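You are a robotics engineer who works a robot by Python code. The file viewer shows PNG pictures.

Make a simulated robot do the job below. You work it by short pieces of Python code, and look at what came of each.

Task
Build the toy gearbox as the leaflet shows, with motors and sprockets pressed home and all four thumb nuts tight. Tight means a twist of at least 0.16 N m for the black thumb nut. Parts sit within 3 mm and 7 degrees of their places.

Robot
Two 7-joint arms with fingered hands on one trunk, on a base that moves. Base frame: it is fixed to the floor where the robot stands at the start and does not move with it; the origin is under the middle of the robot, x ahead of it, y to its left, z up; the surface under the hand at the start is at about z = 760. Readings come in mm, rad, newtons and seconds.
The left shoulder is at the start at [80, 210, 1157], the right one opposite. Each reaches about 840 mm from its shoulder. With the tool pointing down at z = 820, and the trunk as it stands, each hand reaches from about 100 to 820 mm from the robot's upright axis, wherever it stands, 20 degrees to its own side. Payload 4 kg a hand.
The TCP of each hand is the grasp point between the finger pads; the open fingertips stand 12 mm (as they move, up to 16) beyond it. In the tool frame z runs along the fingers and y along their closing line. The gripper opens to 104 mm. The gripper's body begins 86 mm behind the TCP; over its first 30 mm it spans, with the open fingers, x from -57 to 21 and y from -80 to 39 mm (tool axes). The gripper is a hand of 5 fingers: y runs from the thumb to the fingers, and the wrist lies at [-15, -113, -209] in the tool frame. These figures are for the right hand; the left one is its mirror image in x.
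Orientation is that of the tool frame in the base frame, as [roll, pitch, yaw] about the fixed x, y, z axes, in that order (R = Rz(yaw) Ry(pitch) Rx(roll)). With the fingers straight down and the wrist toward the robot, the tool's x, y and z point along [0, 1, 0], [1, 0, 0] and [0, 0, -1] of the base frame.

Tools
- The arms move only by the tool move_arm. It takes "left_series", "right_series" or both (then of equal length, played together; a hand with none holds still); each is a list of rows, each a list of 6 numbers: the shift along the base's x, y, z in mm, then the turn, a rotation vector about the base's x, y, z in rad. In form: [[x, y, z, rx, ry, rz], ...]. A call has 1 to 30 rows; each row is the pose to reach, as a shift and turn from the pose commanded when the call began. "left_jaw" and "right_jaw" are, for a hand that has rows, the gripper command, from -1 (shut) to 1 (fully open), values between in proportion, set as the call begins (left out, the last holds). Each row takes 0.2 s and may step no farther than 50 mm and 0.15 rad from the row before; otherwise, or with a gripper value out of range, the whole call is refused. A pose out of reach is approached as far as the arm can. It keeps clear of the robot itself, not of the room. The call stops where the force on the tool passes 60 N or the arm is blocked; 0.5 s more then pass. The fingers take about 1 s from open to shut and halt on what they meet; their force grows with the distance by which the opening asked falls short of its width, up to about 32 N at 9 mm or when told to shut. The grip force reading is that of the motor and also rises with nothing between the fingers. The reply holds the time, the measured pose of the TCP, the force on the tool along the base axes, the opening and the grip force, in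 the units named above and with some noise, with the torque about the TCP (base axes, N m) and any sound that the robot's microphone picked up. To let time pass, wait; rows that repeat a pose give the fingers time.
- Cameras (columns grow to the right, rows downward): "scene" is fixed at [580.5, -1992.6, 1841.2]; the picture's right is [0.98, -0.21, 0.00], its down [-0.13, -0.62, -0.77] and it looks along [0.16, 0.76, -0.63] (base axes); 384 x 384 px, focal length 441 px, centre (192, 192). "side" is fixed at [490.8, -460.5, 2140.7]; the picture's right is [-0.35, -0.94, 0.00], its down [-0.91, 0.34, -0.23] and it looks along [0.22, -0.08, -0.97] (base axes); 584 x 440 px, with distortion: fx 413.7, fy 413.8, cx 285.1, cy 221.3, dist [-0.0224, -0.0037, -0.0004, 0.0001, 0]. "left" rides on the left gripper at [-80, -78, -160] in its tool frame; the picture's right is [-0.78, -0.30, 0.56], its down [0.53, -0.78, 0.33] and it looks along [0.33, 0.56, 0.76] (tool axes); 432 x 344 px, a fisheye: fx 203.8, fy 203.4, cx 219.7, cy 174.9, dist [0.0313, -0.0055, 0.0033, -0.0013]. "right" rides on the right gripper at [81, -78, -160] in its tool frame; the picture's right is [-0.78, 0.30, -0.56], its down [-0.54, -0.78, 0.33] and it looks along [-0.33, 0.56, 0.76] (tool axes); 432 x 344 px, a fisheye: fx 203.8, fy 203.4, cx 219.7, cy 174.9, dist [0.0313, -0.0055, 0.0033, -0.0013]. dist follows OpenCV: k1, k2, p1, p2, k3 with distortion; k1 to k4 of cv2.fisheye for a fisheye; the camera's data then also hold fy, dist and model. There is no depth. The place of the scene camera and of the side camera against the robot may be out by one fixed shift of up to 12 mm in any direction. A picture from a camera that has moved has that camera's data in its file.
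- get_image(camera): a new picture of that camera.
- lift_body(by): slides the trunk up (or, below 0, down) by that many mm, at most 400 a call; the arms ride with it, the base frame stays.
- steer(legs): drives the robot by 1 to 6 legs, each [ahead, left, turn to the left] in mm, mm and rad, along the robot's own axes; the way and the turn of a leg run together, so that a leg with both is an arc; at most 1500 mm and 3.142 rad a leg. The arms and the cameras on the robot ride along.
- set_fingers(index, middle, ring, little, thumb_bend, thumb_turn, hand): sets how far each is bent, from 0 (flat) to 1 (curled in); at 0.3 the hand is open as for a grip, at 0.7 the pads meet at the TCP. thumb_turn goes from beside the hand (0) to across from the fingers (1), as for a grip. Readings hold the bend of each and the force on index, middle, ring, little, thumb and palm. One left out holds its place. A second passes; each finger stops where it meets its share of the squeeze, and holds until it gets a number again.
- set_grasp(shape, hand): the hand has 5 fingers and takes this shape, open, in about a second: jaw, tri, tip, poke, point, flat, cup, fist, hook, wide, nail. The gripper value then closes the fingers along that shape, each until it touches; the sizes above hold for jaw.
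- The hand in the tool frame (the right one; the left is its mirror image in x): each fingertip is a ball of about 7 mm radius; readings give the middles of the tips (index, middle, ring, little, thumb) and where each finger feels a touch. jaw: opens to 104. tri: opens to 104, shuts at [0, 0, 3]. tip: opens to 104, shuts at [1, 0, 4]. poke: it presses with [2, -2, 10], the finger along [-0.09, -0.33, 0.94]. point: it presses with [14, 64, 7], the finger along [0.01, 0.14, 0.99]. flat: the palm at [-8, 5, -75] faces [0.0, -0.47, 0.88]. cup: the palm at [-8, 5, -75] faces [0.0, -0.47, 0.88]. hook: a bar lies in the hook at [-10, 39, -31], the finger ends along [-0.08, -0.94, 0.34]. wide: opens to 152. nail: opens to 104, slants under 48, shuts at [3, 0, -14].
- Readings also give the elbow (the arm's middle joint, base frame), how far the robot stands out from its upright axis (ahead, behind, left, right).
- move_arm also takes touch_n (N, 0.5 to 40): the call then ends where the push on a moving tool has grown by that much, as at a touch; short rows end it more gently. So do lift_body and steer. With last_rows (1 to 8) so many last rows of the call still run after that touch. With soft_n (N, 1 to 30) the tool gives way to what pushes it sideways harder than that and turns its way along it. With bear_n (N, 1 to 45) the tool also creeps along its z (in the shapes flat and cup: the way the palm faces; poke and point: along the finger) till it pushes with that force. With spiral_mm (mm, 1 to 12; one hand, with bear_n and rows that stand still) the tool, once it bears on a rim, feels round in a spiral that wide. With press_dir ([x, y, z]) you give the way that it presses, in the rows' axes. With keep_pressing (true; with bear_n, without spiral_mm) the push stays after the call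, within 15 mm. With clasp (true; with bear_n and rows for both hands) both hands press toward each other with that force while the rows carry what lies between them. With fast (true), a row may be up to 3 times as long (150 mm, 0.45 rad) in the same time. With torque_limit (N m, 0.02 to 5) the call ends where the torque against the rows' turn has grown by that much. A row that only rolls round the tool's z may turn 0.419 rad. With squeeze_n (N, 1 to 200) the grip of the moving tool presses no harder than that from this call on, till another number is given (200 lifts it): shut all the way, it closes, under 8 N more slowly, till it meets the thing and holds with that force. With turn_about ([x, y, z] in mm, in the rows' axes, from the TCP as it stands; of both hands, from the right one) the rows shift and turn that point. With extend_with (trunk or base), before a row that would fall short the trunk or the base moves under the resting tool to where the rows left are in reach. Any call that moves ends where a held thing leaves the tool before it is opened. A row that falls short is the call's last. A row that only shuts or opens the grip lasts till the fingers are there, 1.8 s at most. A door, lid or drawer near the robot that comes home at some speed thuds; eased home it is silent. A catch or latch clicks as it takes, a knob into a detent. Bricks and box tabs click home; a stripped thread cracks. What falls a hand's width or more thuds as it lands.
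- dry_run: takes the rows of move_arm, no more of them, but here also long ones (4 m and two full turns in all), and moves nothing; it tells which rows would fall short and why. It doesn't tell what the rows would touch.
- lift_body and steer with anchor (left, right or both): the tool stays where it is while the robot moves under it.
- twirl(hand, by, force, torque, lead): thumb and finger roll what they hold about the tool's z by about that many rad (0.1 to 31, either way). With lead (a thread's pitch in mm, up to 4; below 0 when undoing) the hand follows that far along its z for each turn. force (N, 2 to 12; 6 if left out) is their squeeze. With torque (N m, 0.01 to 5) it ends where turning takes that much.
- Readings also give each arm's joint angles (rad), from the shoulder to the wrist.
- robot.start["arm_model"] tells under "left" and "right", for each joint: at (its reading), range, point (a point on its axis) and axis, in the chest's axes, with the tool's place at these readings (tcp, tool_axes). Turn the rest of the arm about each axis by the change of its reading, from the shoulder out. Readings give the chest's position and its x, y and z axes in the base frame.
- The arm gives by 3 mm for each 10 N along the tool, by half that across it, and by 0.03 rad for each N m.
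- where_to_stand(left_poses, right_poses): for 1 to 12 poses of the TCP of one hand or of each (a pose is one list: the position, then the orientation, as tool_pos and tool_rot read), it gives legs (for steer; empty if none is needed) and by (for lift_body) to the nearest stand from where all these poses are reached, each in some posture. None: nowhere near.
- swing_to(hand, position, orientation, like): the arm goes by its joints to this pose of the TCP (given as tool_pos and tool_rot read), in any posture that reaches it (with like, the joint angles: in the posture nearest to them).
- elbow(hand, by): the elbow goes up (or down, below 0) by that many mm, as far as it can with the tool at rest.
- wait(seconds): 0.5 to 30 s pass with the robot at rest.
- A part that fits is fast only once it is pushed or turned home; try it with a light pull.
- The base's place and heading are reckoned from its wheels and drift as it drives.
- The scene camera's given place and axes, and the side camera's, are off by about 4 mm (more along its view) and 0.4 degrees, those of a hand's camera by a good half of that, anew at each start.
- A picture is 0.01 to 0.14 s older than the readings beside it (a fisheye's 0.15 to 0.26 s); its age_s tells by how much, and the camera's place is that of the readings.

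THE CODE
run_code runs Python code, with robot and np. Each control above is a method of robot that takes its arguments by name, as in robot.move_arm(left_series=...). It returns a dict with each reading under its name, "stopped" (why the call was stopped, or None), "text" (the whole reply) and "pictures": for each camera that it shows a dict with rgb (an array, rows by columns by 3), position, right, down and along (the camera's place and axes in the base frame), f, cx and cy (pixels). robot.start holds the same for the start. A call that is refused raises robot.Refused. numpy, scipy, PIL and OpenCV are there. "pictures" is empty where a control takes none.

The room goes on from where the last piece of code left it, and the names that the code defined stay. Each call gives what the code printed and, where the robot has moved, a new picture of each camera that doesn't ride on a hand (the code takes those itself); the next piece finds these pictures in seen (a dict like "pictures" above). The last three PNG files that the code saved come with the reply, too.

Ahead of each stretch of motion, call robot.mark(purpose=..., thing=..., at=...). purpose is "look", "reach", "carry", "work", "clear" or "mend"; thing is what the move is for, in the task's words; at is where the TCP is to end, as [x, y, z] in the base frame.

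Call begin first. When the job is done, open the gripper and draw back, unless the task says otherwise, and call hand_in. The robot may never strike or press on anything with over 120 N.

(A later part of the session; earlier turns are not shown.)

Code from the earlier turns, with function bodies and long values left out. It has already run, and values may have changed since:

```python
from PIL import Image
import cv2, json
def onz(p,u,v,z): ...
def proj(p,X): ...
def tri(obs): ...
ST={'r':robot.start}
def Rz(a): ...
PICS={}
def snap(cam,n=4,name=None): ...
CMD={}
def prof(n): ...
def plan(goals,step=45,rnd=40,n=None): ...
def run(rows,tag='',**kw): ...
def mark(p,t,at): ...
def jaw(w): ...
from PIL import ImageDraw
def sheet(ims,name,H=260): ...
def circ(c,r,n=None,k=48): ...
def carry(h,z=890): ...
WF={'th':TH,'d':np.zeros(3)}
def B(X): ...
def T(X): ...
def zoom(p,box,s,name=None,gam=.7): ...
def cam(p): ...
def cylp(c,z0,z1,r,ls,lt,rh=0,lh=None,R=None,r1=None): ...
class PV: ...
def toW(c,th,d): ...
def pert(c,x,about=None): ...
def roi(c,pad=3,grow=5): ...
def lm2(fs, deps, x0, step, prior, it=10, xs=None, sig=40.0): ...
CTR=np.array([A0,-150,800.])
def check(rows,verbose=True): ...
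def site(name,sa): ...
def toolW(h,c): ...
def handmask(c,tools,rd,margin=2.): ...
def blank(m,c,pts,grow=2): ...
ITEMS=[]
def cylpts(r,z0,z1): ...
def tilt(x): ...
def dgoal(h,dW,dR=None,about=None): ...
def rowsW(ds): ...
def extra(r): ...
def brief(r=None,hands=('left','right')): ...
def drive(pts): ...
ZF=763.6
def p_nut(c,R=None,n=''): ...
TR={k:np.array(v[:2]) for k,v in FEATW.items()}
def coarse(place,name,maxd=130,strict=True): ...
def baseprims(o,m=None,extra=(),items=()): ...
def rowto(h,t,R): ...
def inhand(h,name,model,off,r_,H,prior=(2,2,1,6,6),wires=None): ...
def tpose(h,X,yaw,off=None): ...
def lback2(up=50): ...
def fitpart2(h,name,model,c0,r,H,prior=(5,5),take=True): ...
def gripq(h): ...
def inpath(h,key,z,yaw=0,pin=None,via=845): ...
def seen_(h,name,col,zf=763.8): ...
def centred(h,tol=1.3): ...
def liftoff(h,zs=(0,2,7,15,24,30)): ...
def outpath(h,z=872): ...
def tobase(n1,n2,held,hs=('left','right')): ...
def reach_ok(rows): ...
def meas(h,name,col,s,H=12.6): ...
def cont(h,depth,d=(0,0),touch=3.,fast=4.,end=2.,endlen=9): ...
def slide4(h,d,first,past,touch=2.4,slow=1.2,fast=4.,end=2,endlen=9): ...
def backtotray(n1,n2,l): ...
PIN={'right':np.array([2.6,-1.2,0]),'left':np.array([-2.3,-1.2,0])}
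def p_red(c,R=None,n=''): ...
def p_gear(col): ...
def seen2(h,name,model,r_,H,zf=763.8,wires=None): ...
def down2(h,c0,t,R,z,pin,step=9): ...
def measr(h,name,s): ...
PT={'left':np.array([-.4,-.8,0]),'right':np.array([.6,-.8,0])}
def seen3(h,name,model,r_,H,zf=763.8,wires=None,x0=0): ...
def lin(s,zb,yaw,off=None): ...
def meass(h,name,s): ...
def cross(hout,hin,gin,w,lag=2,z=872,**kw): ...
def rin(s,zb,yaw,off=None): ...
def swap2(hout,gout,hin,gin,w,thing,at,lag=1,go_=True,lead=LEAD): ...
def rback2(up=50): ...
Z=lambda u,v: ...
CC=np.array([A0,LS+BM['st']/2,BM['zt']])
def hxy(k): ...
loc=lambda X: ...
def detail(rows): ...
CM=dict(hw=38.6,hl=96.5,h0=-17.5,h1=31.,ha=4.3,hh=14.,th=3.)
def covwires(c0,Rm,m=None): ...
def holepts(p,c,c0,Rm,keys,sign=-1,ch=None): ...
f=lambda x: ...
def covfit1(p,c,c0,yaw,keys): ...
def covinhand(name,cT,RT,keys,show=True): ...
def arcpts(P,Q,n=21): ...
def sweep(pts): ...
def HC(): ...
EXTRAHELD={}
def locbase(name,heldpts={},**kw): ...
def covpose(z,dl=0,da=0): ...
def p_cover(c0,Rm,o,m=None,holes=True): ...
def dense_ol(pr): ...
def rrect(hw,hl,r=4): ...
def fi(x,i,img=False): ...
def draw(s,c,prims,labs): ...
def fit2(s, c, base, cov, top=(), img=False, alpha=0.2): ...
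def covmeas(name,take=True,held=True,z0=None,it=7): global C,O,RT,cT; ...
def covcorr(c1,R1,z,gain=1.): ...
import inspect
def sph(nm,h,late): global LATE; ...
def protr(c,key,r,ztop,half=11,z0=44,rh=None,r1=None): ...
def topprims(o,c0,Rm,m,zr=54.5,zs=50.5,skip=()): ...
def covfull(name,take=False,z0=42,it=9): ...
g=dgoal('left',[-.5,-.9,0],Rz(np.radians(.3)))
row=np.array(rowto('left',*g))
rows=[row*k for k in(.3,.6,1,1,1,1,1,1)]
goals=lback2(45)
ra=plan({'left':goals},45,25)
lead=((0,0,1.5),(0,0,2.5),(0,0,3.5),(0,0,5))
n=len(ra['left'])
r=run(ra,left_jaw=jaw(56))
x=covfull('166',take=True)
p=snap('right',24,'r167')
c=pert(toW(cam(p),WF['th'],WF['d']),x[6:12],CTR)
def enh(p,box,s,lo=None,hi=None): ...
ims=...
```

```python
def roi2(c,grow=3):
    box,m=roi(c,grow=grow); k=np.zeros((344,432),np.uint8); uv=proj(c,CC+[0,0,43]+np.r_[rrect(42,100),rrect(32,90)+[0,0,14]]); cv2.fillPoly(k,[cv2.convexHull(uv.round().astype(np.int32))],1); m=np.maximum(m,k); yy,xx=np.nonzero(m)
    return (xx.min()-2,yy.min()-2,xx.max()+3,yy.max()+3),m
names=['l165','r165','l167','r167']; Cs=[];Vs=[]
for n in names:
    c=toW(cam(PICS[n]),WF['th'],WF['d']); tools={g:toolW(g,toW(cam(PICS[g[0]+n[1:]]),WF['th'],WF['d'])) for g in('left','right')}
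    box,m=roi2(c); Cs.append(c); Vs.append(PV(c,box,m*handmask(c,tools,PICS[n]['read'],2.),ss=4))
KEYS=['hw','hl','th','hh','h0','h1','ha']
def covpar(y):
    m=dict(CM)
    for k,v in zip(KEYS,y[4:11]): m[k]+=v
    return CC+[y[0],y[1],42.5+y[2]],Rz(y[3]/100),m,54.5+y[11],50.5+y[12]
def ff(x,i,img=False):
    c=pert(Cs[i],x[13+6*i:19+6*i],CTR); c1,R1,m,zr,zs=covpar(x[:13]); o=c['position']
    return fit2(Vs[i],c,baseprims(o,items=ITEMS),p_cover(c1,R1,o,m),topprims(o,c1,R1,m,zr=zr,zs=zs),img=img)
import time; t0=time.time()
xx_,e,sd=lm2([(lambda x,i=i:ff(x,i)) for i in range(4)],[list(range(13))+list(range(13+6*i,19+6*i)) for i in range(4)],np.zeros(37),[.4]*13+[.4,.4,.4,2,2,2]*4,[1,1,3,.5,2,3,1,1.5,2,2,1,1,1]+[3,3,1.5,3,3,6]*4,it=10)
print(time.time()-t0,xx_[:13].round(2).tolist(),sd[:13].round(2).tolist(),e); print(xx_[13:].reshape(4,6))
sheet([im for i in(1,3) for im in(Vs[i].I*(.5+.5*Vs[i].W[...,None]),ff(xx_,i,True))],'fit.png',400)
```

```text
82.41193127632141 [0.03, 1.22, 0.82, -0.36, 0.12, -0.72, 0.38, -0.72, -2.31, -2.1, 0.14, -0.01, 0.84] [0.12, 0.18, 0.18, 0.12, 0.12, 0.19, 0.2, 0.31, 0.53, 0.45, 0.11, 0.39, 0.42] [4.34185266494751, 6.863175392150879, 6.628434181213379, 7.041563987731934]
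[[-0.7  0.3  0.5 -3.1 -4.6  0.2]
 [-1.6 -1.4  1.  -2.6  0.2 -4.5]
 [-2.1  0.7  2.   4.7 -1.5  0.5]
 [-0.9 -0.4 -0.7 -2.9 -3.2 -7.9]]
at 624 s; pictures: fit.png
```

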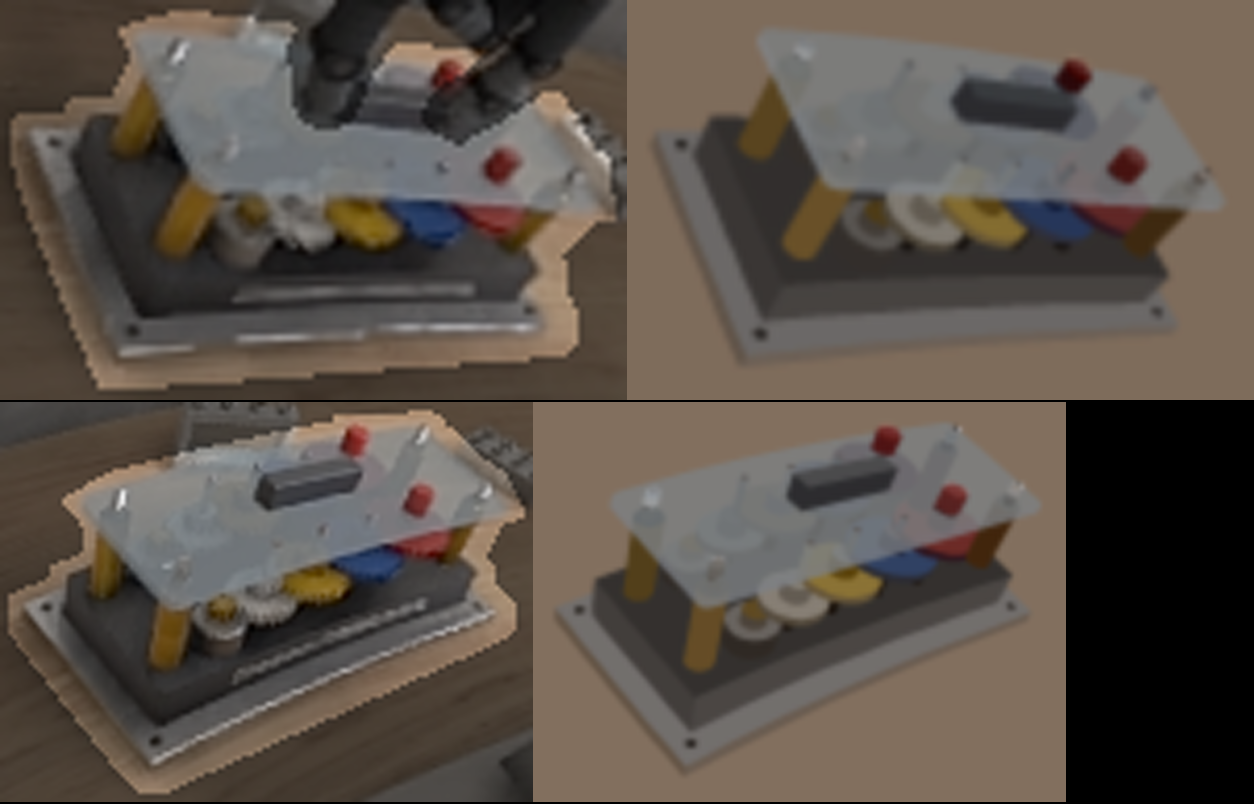

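```python
COV=covpar(xx_[:13]); ZC=COV[0][2]+COV[2]['th']/2; print(COV[0]-CC,COV[3:],ZC)
NUTS={}; SPRS={}
def tops(o,extra=()):
    c1,R1,m,zr,zs=COV; its=[]
    for sa in(-1,1):
        for nm in('red','stud0','stud1'):
            s=site(nm,sa); z=ZC-s[2]-.7; n=nm+str(sa)
            if (nm,sa) in NUTS: pr=p_nut(s+[0,0,NUTS[nm,sa]],n='N'+n)
            elif (nm,sa) in SPRS: pr=p_spr(s+[0,0,SPRS[nm,sa]],n='P'+n)+[('p',circ(s+[0,0,zr],5),n+'T')]
            elif nm=='red': pr=cylp(s,z,zr-1.5,5.8,n+'S',n+'T')[:1]+cylp(s,zr-1.5,zr,5.8,n+'C',n+'T',r1=4.6)
            else: pr=cylp(s,z,zs-2,2.8,n+'S',n+'T')[:1]+cylp(s,zs-2,zs,2.8,n+'C',n+'T',r1=1.4)
            its.append((s,pr))
    return [q for s,pr in sorted(its,key=lambda q:-np.hypot(*(q[0]-o)[:2])) for q in pr]+list(extra)
def scenefit(V,c,extra=(),img=False):
    o=c['position']; return fit2(V,c,baseprims(o,items=ITEMS),p_cover(COV[0],COV[1],o,COV[2]),tops(o,extra),img=img)
def _locbase(name,heldpts={},it=8,hands=('left','right'),prior=(3,3,1,2,2,6),take=True):
    O={h:cam(snap(h,5,h[0]+name) if take else PICS[h[0]+name]) for h in('left','right')}
    C={h:toW(O[h],WF['th'],WF['d']) for h in O}; rd=PICS['l'+name]['read']; tools={h:toolW(h,C[h]) for h in C}; V={}
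    for h in hands:
        box,m=roi2(C[h]); m=m*handmask(C[h],tools,rd)
        for g,pts in heldpts.items(): m=blank(m,C[h],tools[g][0]+pts@tools[g][1].T)
        V[h]=PV(C[h],box,m,ss=4); c=C[h]
        x,e,sd=lm2([lambda x:scenefit(V[h],pert(c,x,CTR))],[range(6)],np.zeros(6),[.35,.35,.35,2,2,2],prior,it=it); C[h]=pert(c,x,CTR)
        print(' loc',h,x,'rms',round(e[0],1),'sd',np.round(sd[:3],2).tolist())
    return C,O,V
def fitheld(h,C,name,model,c0,views,prior=(1.5,1.5,1.5,8,8),pad=(15,-3,40),items=True,margin=.5,R0=np.eye(3),it=10,showfing=False):
    rd=PICS[h[0]+name]['read']; tools={g:toolW(g,C[g]) for g in C}; Vs={}
    for g in views:
        c=C[g]; uv=proj(c,c0+cylpts(*pad)); m=handmask(c,tools,rd,margin)
        Vs[g]=PV(c,(*(uv.min(0)-3),*(uv.max(0)+4)),m,ss=8,hp=.7)
    F=lambda g,x,img=False:scenefit(Vs[g],C[g],model(c0+x[:3],tilt(x[3:5])@R0),img=img)
    x,e,sd=lm2([(lambda x,g=g:F(g,x)) for g in views],[range(5)]*len(views),np.zeros(5),[.3,.3,.3,1.5,1.5],prior,it=it)
    return c0+x[:3],tilt(x[3:5])@R0,x,e,sd,[im for g in views for im in(Vs[g].I*(.5+.5*Vs[g].W[...,None]),F(g,x,True))]
C,O,V=locbase('167',take=False)
print(PIN,PT,{k:v for k,v in TR.items() if k[:3] in('nut','spr')},ZF); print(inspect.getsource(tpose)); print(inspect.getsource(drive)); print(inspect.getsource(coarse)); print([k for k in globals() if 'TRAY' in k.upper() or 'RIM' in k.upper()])
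```

```text
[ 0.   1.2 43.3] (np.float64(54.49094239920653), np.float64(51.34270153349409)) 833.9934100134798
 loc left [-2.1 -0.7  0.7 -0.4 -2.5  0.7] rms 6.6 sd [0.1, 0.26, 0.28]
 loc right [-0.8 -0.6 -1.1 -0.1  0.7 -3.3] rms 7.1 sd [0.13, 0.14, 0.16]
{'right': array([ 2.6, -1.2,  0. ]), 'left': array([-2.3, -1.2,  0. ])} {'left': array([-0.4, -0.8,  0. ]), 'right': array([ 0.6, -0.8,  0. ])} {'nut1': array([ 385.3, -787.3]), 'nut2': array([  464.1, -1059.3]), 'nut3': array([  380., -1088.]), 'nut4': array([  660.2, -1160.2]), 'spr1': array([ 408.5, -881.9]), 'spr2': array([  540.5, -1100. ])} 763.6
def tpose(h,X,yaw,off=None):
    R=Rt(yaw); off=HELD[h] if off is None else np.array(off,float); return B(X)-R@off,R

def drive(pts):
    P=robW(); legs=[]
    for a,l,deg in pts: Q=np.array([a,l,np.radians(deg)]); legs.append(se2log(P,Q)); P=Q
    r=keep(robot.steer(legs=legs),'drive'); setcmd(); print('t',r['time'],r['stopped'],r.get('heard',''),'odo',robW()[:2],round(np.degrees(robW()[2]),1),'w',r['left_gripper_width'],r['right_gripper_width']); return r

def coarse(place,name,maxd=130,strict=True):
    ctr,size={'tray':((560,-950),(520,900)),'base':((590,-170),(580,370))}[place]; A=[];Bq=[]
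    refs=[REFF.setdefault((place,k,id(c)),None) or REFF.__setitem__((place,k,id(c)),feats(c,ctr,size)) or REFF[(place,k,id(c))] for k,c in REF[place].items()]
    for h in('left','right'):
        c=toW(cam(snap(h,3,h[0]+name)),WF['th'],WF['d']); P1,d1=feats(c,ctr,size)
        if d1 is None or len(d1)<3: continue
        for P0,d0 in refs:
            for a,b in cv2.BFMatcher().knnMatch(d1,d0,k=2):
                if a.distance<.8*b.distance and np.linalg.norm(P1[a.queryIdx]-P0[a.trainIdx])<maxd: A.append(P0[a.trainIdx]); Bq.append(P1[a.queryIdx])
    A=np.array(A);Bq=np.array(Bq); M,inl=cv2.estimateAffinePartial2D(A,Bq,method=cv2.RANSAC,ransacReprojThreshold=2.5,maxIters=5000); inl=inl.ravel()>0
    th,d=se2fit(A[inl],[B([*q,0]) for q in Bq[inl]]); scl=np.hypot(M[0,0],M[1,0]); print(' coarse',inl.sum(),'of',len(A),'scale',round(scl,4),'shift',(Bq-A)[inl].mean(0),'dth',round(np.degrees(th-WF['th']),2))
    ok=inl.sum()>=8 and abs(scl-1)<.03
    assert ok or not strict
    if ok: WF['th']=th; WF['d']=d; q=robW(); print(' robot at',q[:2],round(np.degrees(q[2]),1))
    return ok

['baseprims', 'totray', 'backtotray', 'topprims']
at 624 s; pictures: none, as the robot has not moved
```

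```python
mark('reach','black thumb nuts',B([385,-787,780]))
backtotray('168','169',-905); brief()
sheet([zoom(PICS['l169'],(0,0,432,344),2),zoom(PICS['r169'],(0,0,432,344),2)],'fit.png',560)
```

```text
t 627.3 None  odo [17.2 22.5] 1.9 w 56.6 23.5
 coarse 22 of 105 scale 0.9936 shift [ 6.5 21.5] dth 1.85
 robot at [13.1 16.7] 0.0
t 632.6 None  odo [  18.7 -922.4] 0.7 w 56.6 23.5
 coarse 94 of 266 scale 0.9979 shift [-18.  -14.5] dth -1.59
 robot at [  27.6 -934.4] 2.6
 tray-base [  8.9 -12. ] 1.89
t 632.6 stopped   
  left T [ 301.5 -724.3  885.4] rot [-3.133, 0.004, 2.08] F [-0.3, -0.3, -0.4] M [-0.03, -0.02, 0.01] w 56.6 ff [0.0, 0.0, 0.1, 0.1, 0.1, 0.0] elb [-109.5 -723.3 1066.8]
  right T [  320.2 -1123.1   890.3] rot [3.14, 0.0, 2.089] F [0.1, 0.1, 0.5] M [-0.01, 0.03, 0.0] w 23.5 ff [0.0, 0.1, 0.1, 0.0, 0.1, 0.1] elb [  -32.6 -1321.7  1098.7]
at 633 s; pictures: scene, side, fit.png
```

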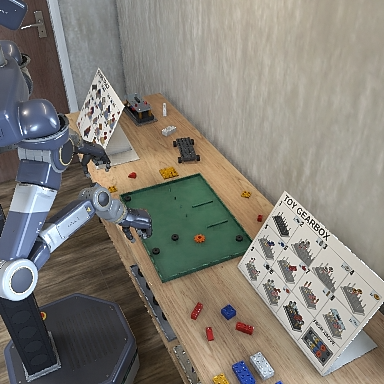

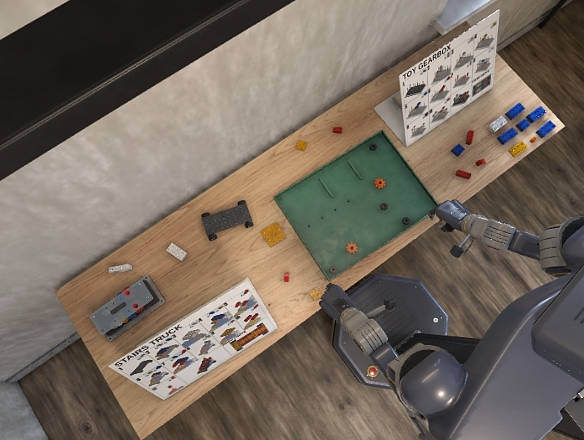

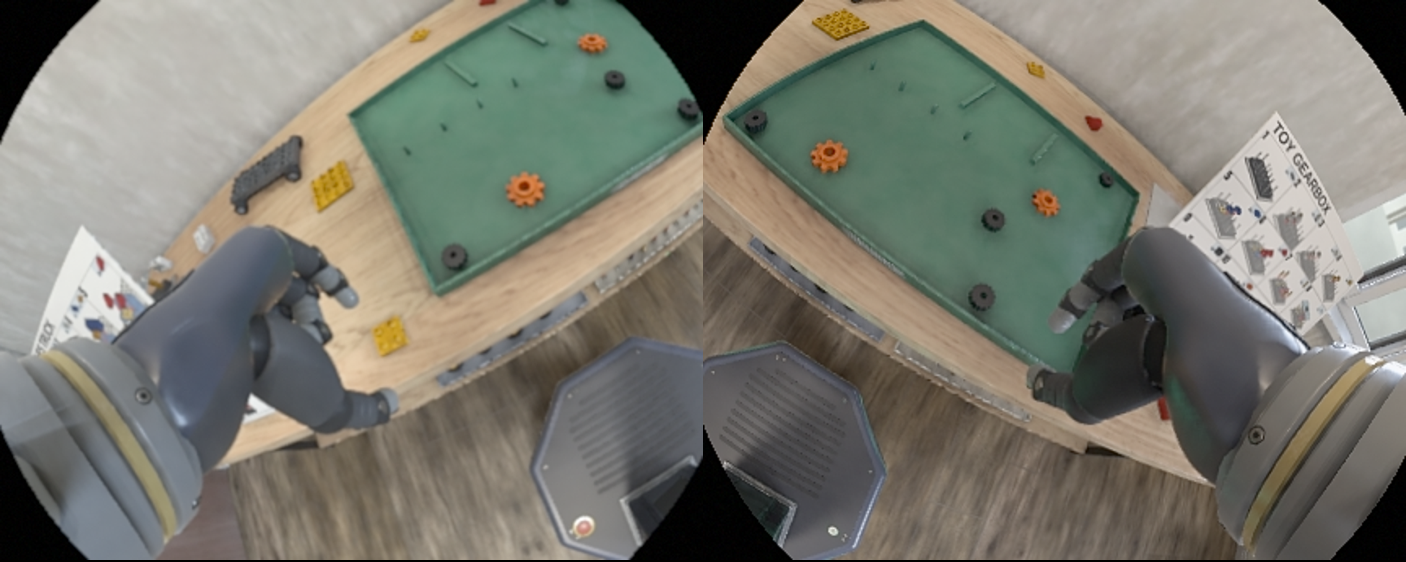

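```python
PL=snap('left',10,'l170'); PR=snap('right',10,'r170')
cl=toW(cam(PL),WF['th'],WF['d']); cr=toW(cam(PR),WF['th'],WF['d'])
for k in('nut1','nut2','nut3','nut4','spr1','spr2'): print(k,proj(cl,np.r_[TR[k],770]).round(1),proj(cr,np.r_[TR[k],770]).round(1))
sheet([zoom(PL,(250,135,310,195),12),zoom(PR,(5,50,65,110),12)],'fit.png',700)
sheet([zoom(PR,(150,162,194,206),14),zoom(PR,(157,112,201,156),14),zoom(PL,(355,27,399,71),14),zoom(PL,(388,45,432,89),14)],'fit2.png',600)
```

```text
nut1 [[279.8 157.5]] [[32.2 75.7]]
nut2 [[378.   49.2]] [[177.5 136.3]]
nut3 [[422.1  68.5]] [[168.3 182.9]]
nut4 [[345.5  -0.4]] [[247.  111.8]]
spr1 [[322.9 115.2]] [[77.2 95.8]]
spr2 [[364.  25.]] [[211.1 124.5]]
at 633 s; pictures: fit.png, fit2.png
```

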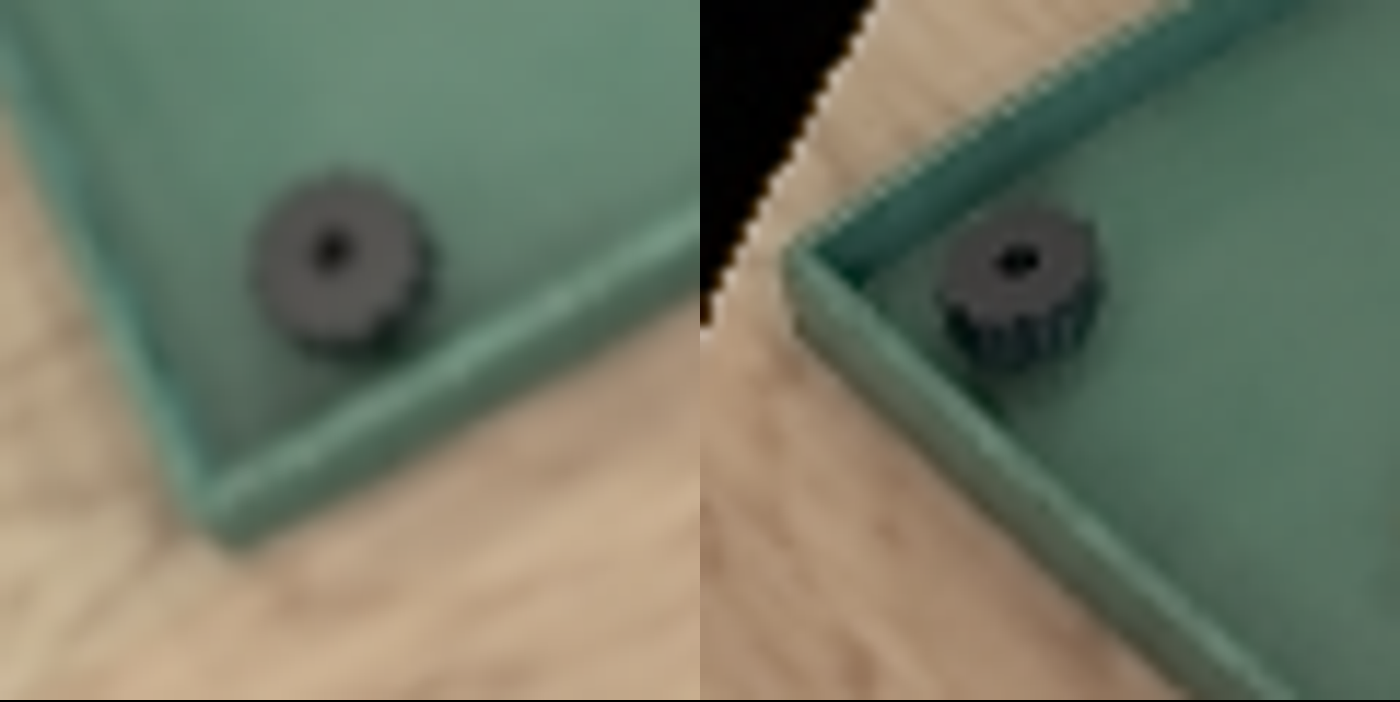

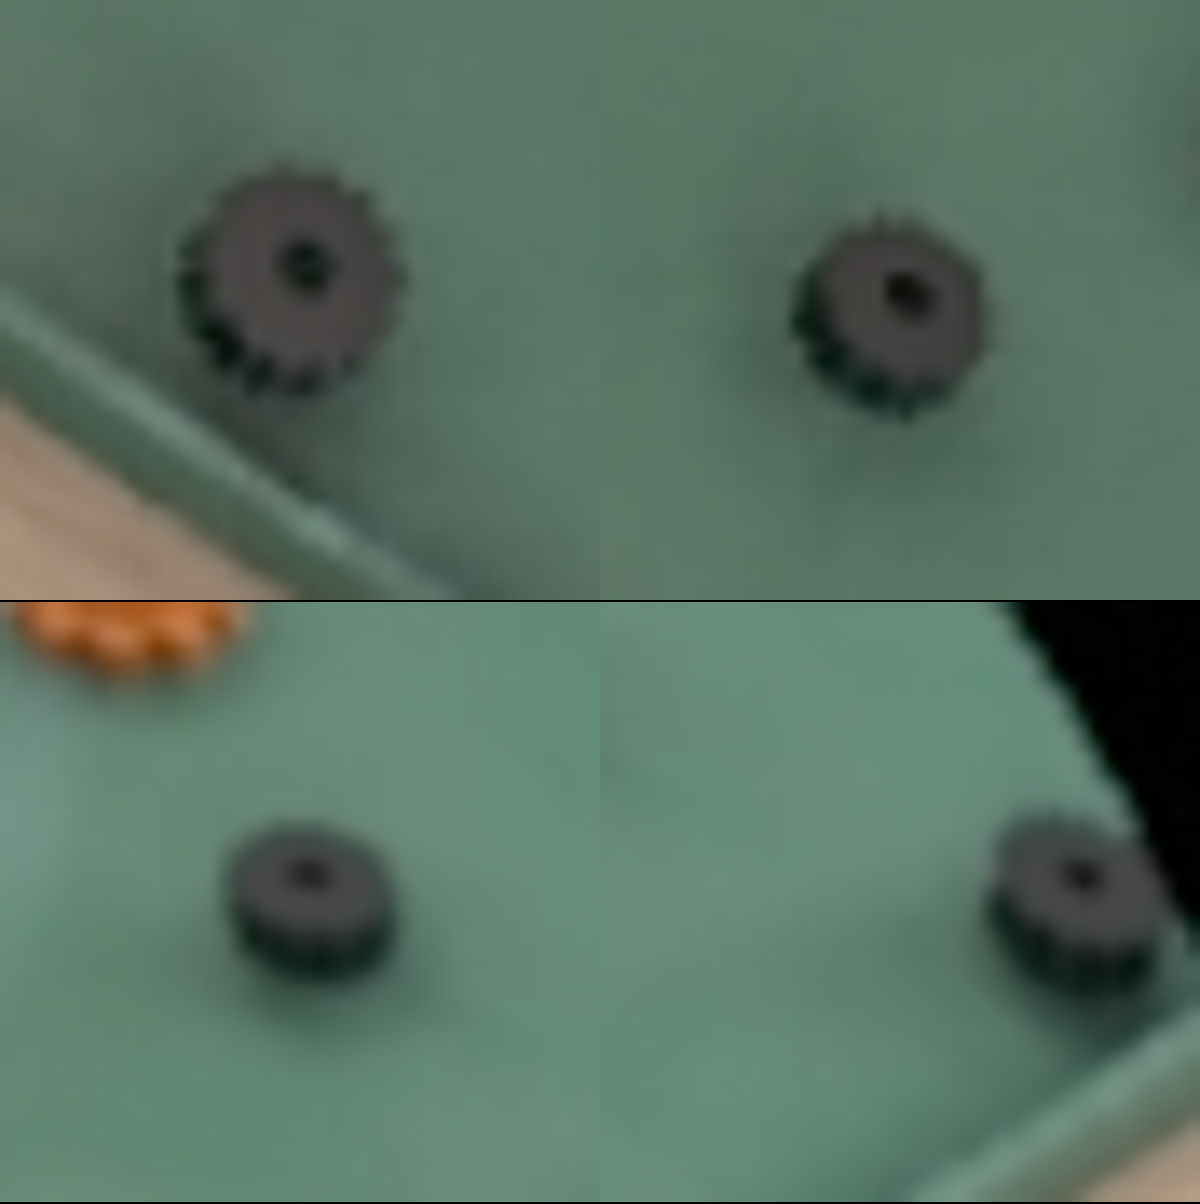

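```python
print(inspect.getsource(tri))
def px(box,s,xy,scale): return np.array(box[:2])+(np.array(xy)*scale+.5)/s-.5
k=720/700
Lb=(250,135); Rb=(5,50)
pts={'corner top':((205,505),(800-700,262)),'corner foot':((238,552),(805-700,322)),'nut1 hole':((332,248),(1016-700,260))}
for n,(a,b) in pts.items(): print(n,tri([cl,cr],[px(Lb,12,a,k),px(Rb,12,b,k)]))
k2=616/600
print('nut3',tri([cl,cr],[px((388,45),14,(1083-600,875-600),k2),px((150,162),14,(305,265),k2)]))
print('nut2',tri([cl,cr],[px((355,27),14,(310,875-600),k2),px((157,112),14,(905-600,292),k2)]))
for n,xy in (('front rim',(700,215)),('front rim',(450,360)),('left rim',(0,70)),('left rim',(100,300))): print(n,onz(cl,px(Lb,12,xy,k),775))
```

```text
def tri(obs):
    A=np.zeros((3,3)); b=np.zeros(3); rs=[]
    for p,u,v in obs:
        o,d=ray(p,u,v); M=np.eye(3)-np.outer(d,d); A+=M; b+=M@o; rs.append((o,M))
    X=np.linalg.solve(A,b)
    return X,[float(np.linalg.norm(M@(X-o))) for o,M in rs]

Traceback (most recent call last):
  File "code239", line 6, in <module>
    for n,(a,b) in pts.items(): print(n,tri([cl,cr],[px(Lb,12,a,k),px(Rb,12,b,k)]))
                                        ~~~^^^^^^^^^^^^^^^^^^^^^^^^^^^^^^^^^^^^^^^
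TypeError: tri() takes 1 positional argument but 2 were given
at 633 s; pictures: none, as the robot has not moved
```

```python
t2=lambda a,b:tri([(cl,*a),(cr,*b)])
for n,(a,b) in pts.items(): print(n,t2(px(Lb,12,a,k),px(Rb,12,b,k)))
k2=616/600
print('nut3',t2(px((388,45),14,(1083-600,875-600),k2),px((150,162),14,(305,265),k2)))
print('nut2',t2(px((355,27),14,(310,875-600),k2),px((157,112),14,(905-600,292),k2)))
for n,xy in (('front rim',(700,215)),('front rim',(450,360)),('left rim',(0,70)),('left rim',(100,300))): print(n,onz(cl,*px(Lb,12,xy,k),775))
```

```text
corner top (array([ 364.5, -756.2,  775. ]), [0.5921902847286228, 0.5921902847286136])
corner foot (array([ 363. , -755. ,  762.3]), [1.2072520544495184, 1.2072520544494187])
nut1 hole (array([ 385.1, -786.8,  778.4]), [0.4892589238911682, 0.48925892389134934])
nut3 (array([  381.8, -1090.3,   777. ]), [0.7299364550088492, 0.7299364550088214])
nut2 (array([  464.8, -1057.5,   777.3]), [0.8560096747229814, 0.8560096747230119])
front rim [ 362.7 -829.2  775. ]
front rim [ 363.6 -792.8  775. ]
left rim [ 441.7 -757.6  775. ]
left rim [ 398.8 -755.6  775. ]
at 633 s; pictures: none, as the robot has not moved
```

```python
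TR['nut1']=np.array([385.1,-786.8]); TR['nut3']=np.array([381.8,-1090.3]); TR['nut2']=np.array([464.8,-1057.5])
def p_nut(c,R=None,n=''): return cylp(c,0,13.8,12.4,n+'ns',n+'nt',rh=3.1,lh=n+'hole',R=R)
G={'left':inpath('left','nut1',803,-62,PT['left']),'right':inpath('right','nut3',803,80,PT['right'])}
rows=plan(G,40,30); print(len(rows['left'])); check(rows); assert reach_ok(rows)
mark('reach','black thumb nuts',G['left'][-1][0]); r=run(rows,left_jaw=jaw(32),right_jaw=jaw(32)); brief()
F={}; ims=[]
for h,k in(('left','nut1'),('right','nut3')):
    F[h]=fitpart2(h,'171',p_nut,[*TR[k],ZF],12.4,13.8); ims+=F[h][3]; gripq(h)
sheet(ims,'fit.png',420)
```

```text
15
left leaf/wall/table [134.8 423.7 174.2] ik 0.0 elbow [  47.6 -711.1  989.2]
right leaf/wall/table [482.  436.3 208.3] ik 0.0 elbow [  184.7 -1395.8  1140.3]
arm-arm 178
t 636.6 stopped   
  left T [ 384.6 -788.2  803.7] rot [-3.14, -0.001, 0.962] F [-1.2, -0.8, -0.1] M [-0.03, 0.01, 0.0] w 31.6 ff [0.0, 0.0, 0.1, 0.0, 0.1, 0.0] elb [  43.4 -704.7  990.2]
  right T [  384.5 -1090.3   802.5] rot [3.14, -0.001, -2.843] F [-0.3, -0.7, 0.2] M [0.01, -0.02, -0.02] w 31.5 ff [0.1, 0.1, 0.0, 0.0, 0.0, 0.0] elb [  141.5 -1373.5  1092. ]
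 part left [ 384.4 -787.1  763.6] in tool [ 0.4 -0.5 39.1] tool z 802.7 rms 5.4
  left w 31.6 F 0.0 0.1 tips [-0.6 22.8  3.7] [  0.1 -24.4   2.7] mid [-0.2 -0.8  3.2] touch None None
 part right [  381.7 -1091.8   763.6] in tool [ 2.6 -2.6 38.5] tool z 802.1 rms 4.0
  right w 31.5 F 0.1 0.0 tips [ 0.2 23.2  3.7] [  0.1 -23.9   2.7] mid [ 0.2 -0.3  3.2] touch None None
at 637 s; pictures: scene, side, fit.png
```

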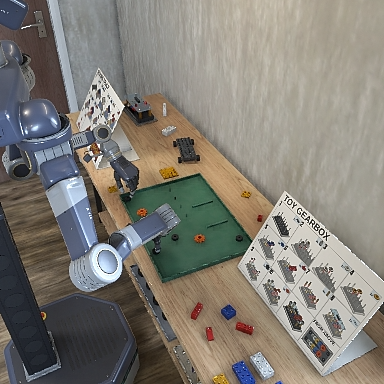

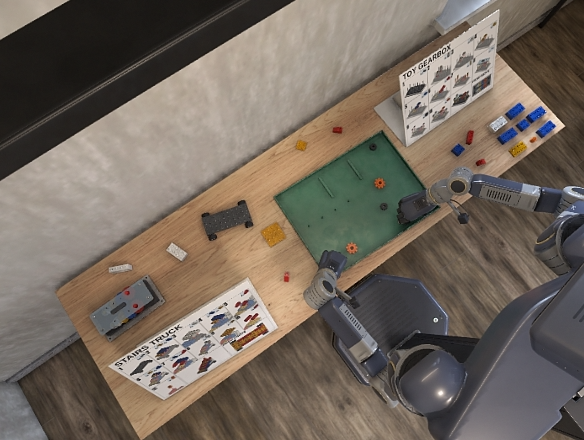

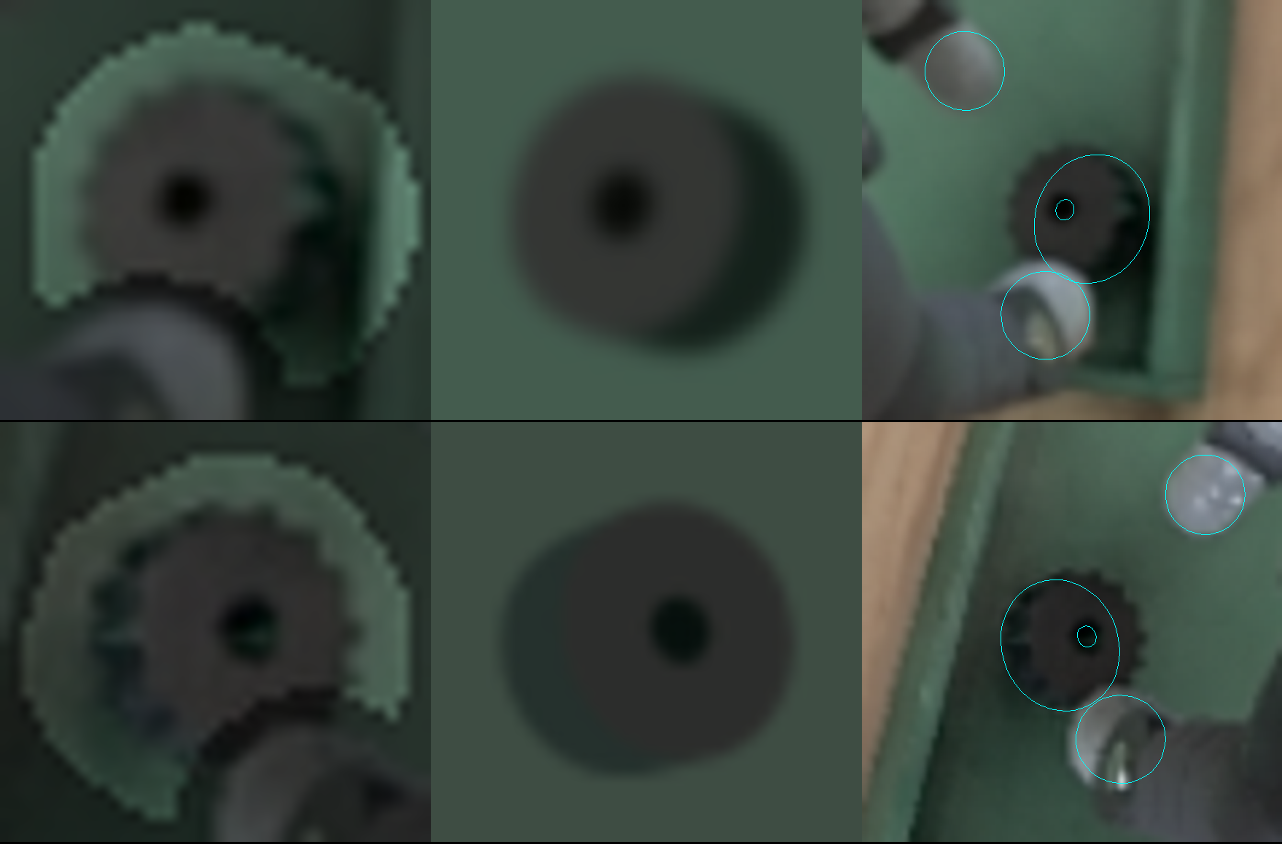

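```python
def nutm(c,z0,z1,r,rh,rc=7,R=None,n=''): return cylp(c,0,z0,rc,n+'nc',n+'nc',R=R)[:1]+cylp(c,z0,z1,r,n+'ns',n+'nt',rh=rh,lh=n+'hole',R=R)
obs=[('r170','nut1'),('r170','nut2'),('r170','nut3'),('l170','nut1'),('l170','nut2'),('l171','nut1'),('r171','nut3'),('r171','nut2')]
VV=[]
for n,k in obs:
    c=toW(cam(PICS[n]),WF['th'],WF['d']); h=PICS[n]['cam']; t,R=toolW(h,c); c0=np.r_[TR[k],ZF]
    m=handmask(c,{h:(t,R)},PICS[n]['read'],2.); q_=np.zeros((344,432),np.uint8); uv=proj(c,c0+cylpts(16,0,16)); cv2.fillPoly(q_,[cv2.convexHull(uv.round().astype(np.int32))],1)
    VV.append((c,c0,PV(c,(*(uv.min(0)-2),*(uv.max(0)+3)),m*q_,ss=8,hp=.7)))
def fn(x,i,img=False):
    c,c0,v=VV[i]; return v.fit(c,nutm(c0+[x[4+2*i],x[5+2*i],0],*x[:4]),img=img)
N=len(VV); x,e,sd=lm2([(lambda x,i=i:fn(x,i)) for i in range(N)],[[0,1,2,3,4+2*i,5+2*i] for i in range(N)],np.r_[2,13.8,12.4,3.1,np.zeros(2*N)],.3,[5,.7,2,1]+[2]*2*N,it=14)
print(x[:4].round(2),sd[:4].round(2),np.round(e,1)); print(x[4:].reshape(-1,2).T)
sheet([im for i in range(N) for im in((VV[i][2].I*1.5).clip(0,255),(fn(x,i,True)*1.5).clip(0,255))],'fit.png',300)
```

```text
[ 2.4 13.9 12.1  3. ] [0.6 0.5 0.1 0.2] [6.4 4.  4.6 4.4 4.3 5.6 3.8 0. ]
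[[ 0.8  1.4  0.6 -0.9 -0.5 -0.9 -0.2  0. ]
 [ 0.7 -0.7 -0.4  0.6 -0.2 -0.3 -1.3  0. ]]
at 637 s; pictures: fit.png
```

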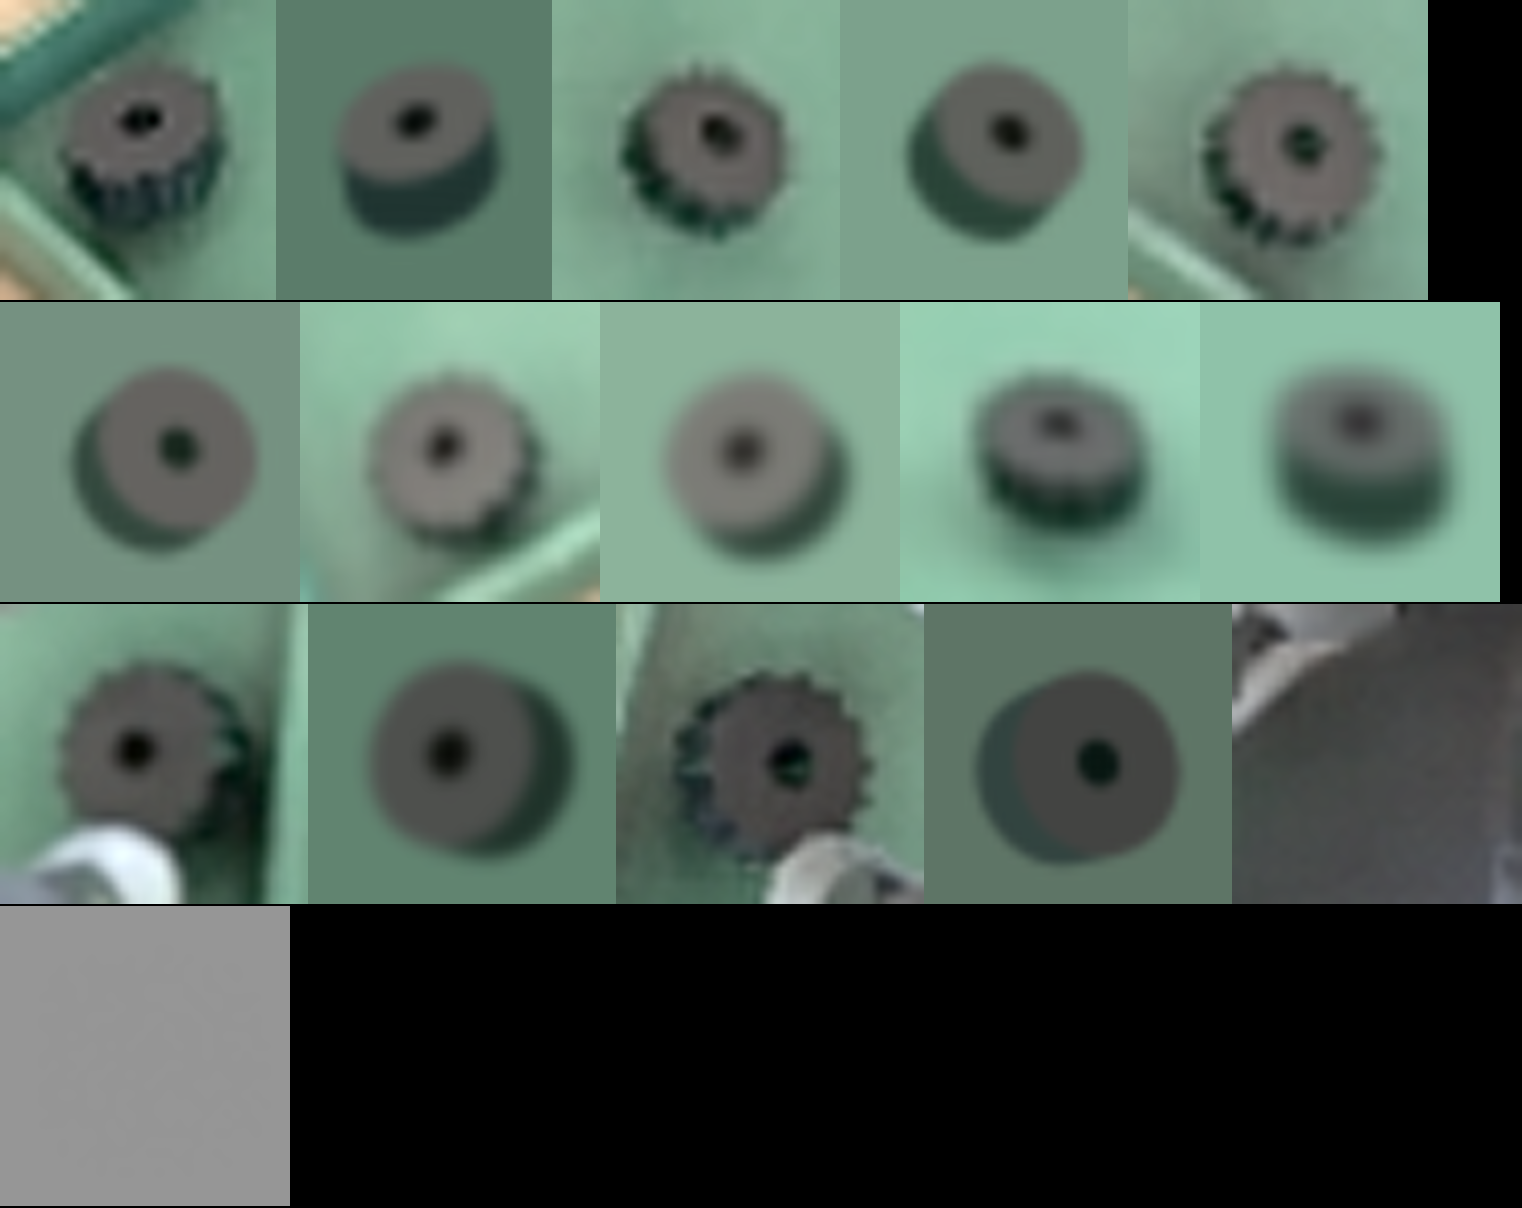

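```python
def p_nut(c,R=None,n=''): return nutm(c,2.4,13.9,12.1,3.0,R=R,n=n)
PN={'left':np.array([.1,-1.9,0]),'right':np.array([.8,-.5,0])}
def downboth(F,z,pins,step=8,touch=None):
    ds={h:np.array([F[h][0][0],F[h][0][1],z])-(F[h][1]+F[h][2]@pins[h]) for h in F}; n=int(np.ceil(max(-d[2] for d in ds.values())/step))+2; u=prof(n); print(ds)
    r=run({h:rowsW([[d[0]*min(1,2.2*k),d[1]*min(1,2.2*k),d[2]*k] for k in u]) for h,d in ds.items()},**({'touch_n':touch} if touch else {})); brief(); return r
for h,k in(('left','nut1'),('right','nut3')): F[h]=fitpart2(h,'171',p_nut,[*TR[k],ZF],12.4,13.8,take=False)
mark('reach','black thumb nuts',B([384.5,-787,776.2]))
r=downboth(F,ZF+12.6,PN,touch=3)
NW=[(12.1,2.4),(12.1,13.9),(3,13.9)]
def seenboth(name,model,r_,H,wires,hs=('left','right')):
    ims=[];out={}
    for h in hs:
        snap(h,5,h[0]+name); c=toW(cam(PICS[h[0]+name]),WF['th'],WF['d']); zz=toolW(h,c)[0]
        out[h],im=inhand(h,name,model,(0,-.5,zz[2]-ZF),r_,H,prior=(3,3,.1,.5,.5),wires=wires); ims+=im; gripq(h)
    sheet(ims,'fit.png',420); return out
o=seenboth('172',p_nut,12.4,14,NW)
```

```text
part left [ 383.5 -786.9  763.6] in tool [-0.4 -1.1 39.1] tool z 802.7 rms 6.2
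 part right [  381.6 -1091.7   763.6] in tool [ 2.8 -2.5 38.5] tool z 802.1 rms 3.8
{'left': array([ -0. ,  -0.9, -26.5]), 'right': array([ -2.3,  -1.5, -25.9])}
t 639.1 stopped   
  left T [ 384.7 -789.6  778.5] rot [-3.139, -0.002, 0.963] F [1.2, -2.3, 1.0] M [0.01, 0.05, 0.0] w 30.9 ff [0.0, 0.1, 0.0, 0.0, 2.3, 0.1] elb [  46.2 -700.9  988. ]
  right T [  381.  -1091.6   778.8] rot [3.14, -0.001, -2.843] F [-0.1, -0.5, -0.3] M [0.04, 0.03, -0.01] w 31.5 ff [0.0, 0.0, 0.0, 0.1, 0.1, 0.0] elb [  117.7 -1348.1  1061.5]
 in hand left [-0.5 -1.7 14. ] tilt deg [0. 0.] rms 5.7 [0.3 0.3 0.1 0.5 0.5]
  left w 30.9 F 0.0 2.3 tips [-0.6 22.8  3.7] [  0.3 -22.7   2.7] mid [-0.1  0.1  3.2] touch None [2.7, -32.5, 0.0]
 in hand right [-0.7 -0.1 14.6] tilt deg [-0. -0.] rms 4.8 [0.3 0.3 0.1 0.5 0.5]
  right w 31.5 F 0.0 0.1 tips [ 0.2 23.2  3.7] [  0.1 -23.9   2.7] mid [ 0.2 -0.3  3.2] touch None None
at 639 s; pictures: scene, side, fit.png
```

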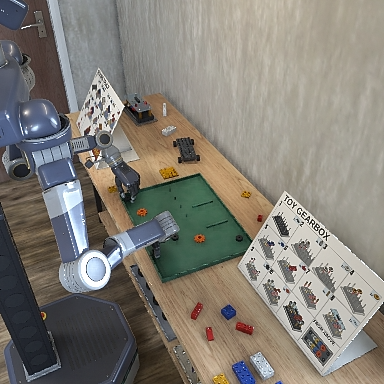

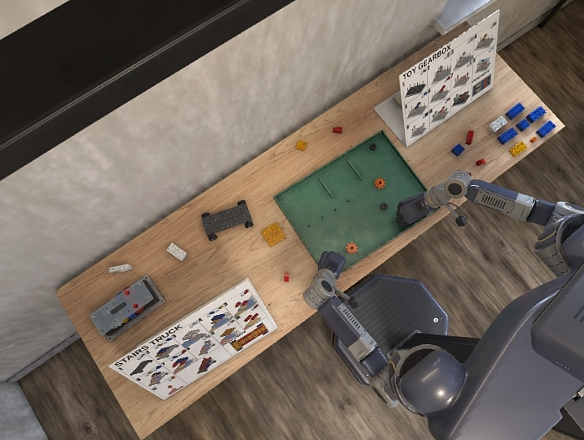

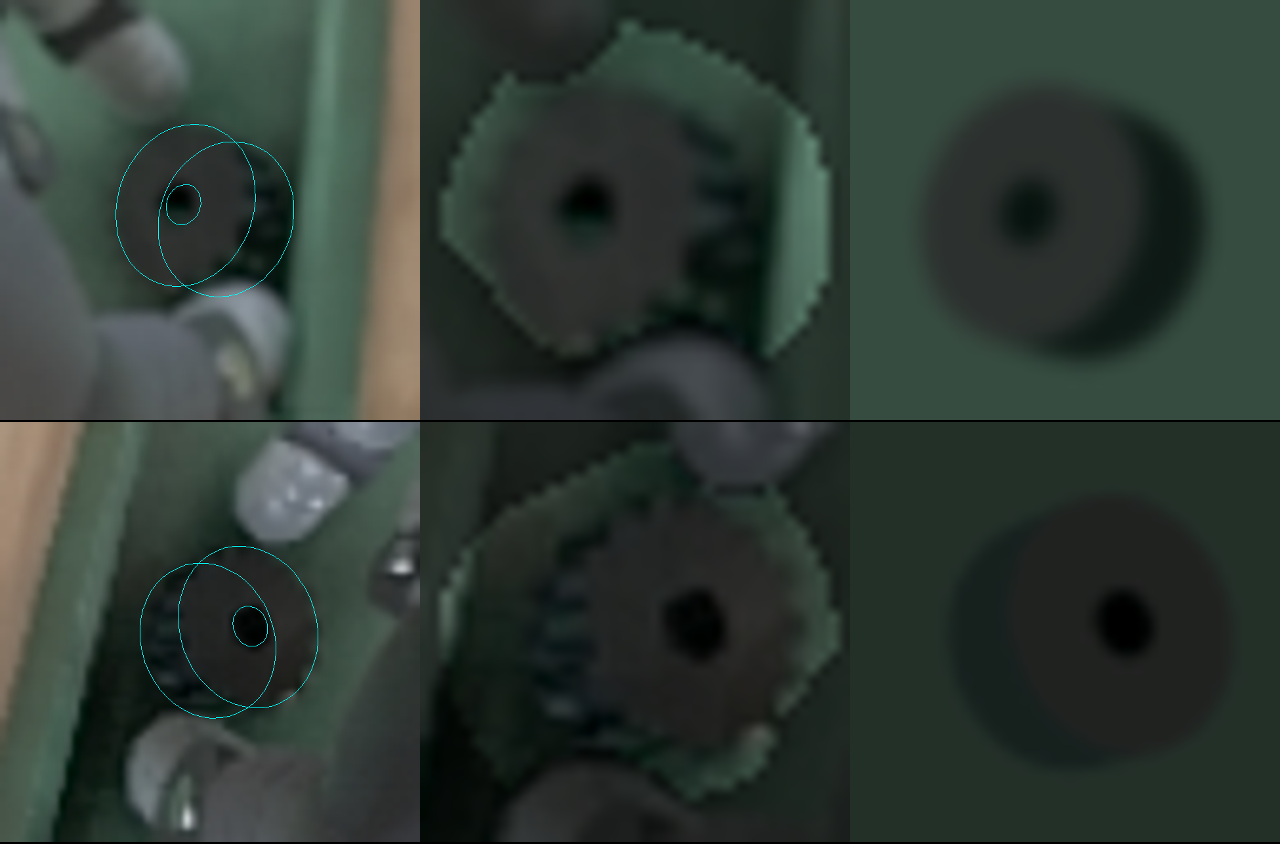

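```python
def nudge2(d,w=None,n=2,**kw):
    r=run({h:[np.r_[CMD[h][1]@np.array(v,float),0,0,0]]*n for h,v in d.items()},**({h+'_jaw':jaw(w) for h in d} if w else {}),**kw); brief(); return r
nudge2({'left':(-.4,0,.8),'right':(-1.4,0,1.2)},w=28.5)
o=seenboth('173',p_nut,12.4,14,NW)
```

```text
t 640.0 stopped   
  left T [ 386.8 -788.7  776.4] rot [-3.14, 0.0, 0.963] F [0.2, -0.5, 1.7] M [-0.04, -0.02, -0.01] w 26.4 ff [1.0, 0.1, 0.0, 0.0, 0.4, 0.0] elb [  46.2 -700.9  988. ]
  right T [  382.3 -1090.9   775.5] rot [3.14, -0.001, -2.843] F [0.4, -0.7, 0.4] M [-0.01, 0.01, 0.01] w 30.1 ff [0.5, 0.0, 0.1, 0.0, 0.0, 0.0] elb [  120.7 -1347.9  1064.8]
 in hand left [-0.7 -0.8 12.7] tilt deg [-0.  0.] rms 6.5 [0.3 0.4 0.1 0.5 0.5]
  left w 26.4 F 1.0 0.4 tips [ 0.3 20.9  4.1] [ -0.3 -21.6   3.1] mid [ 0.  -0.4  3.6] touch [-2.7, 22.9, 12.8] [3.2, -32.7, -0.9]
 in hand right [ 0.8 -0.5 11.6] tilt deg [ 0. -0.] rms 4.1 [0.3 0.4 0.1 0.5 0.5]
  right w 30.1 F 0.5 0.0 tips [ 0.4 20.7  4.6] [  0.3 -22.3   3.3] mid [ 0.3 -0.8  3.9] touch [2.9, 23.6, 12.4] None
at 640 s; pictures: scene, side, fit.png
```

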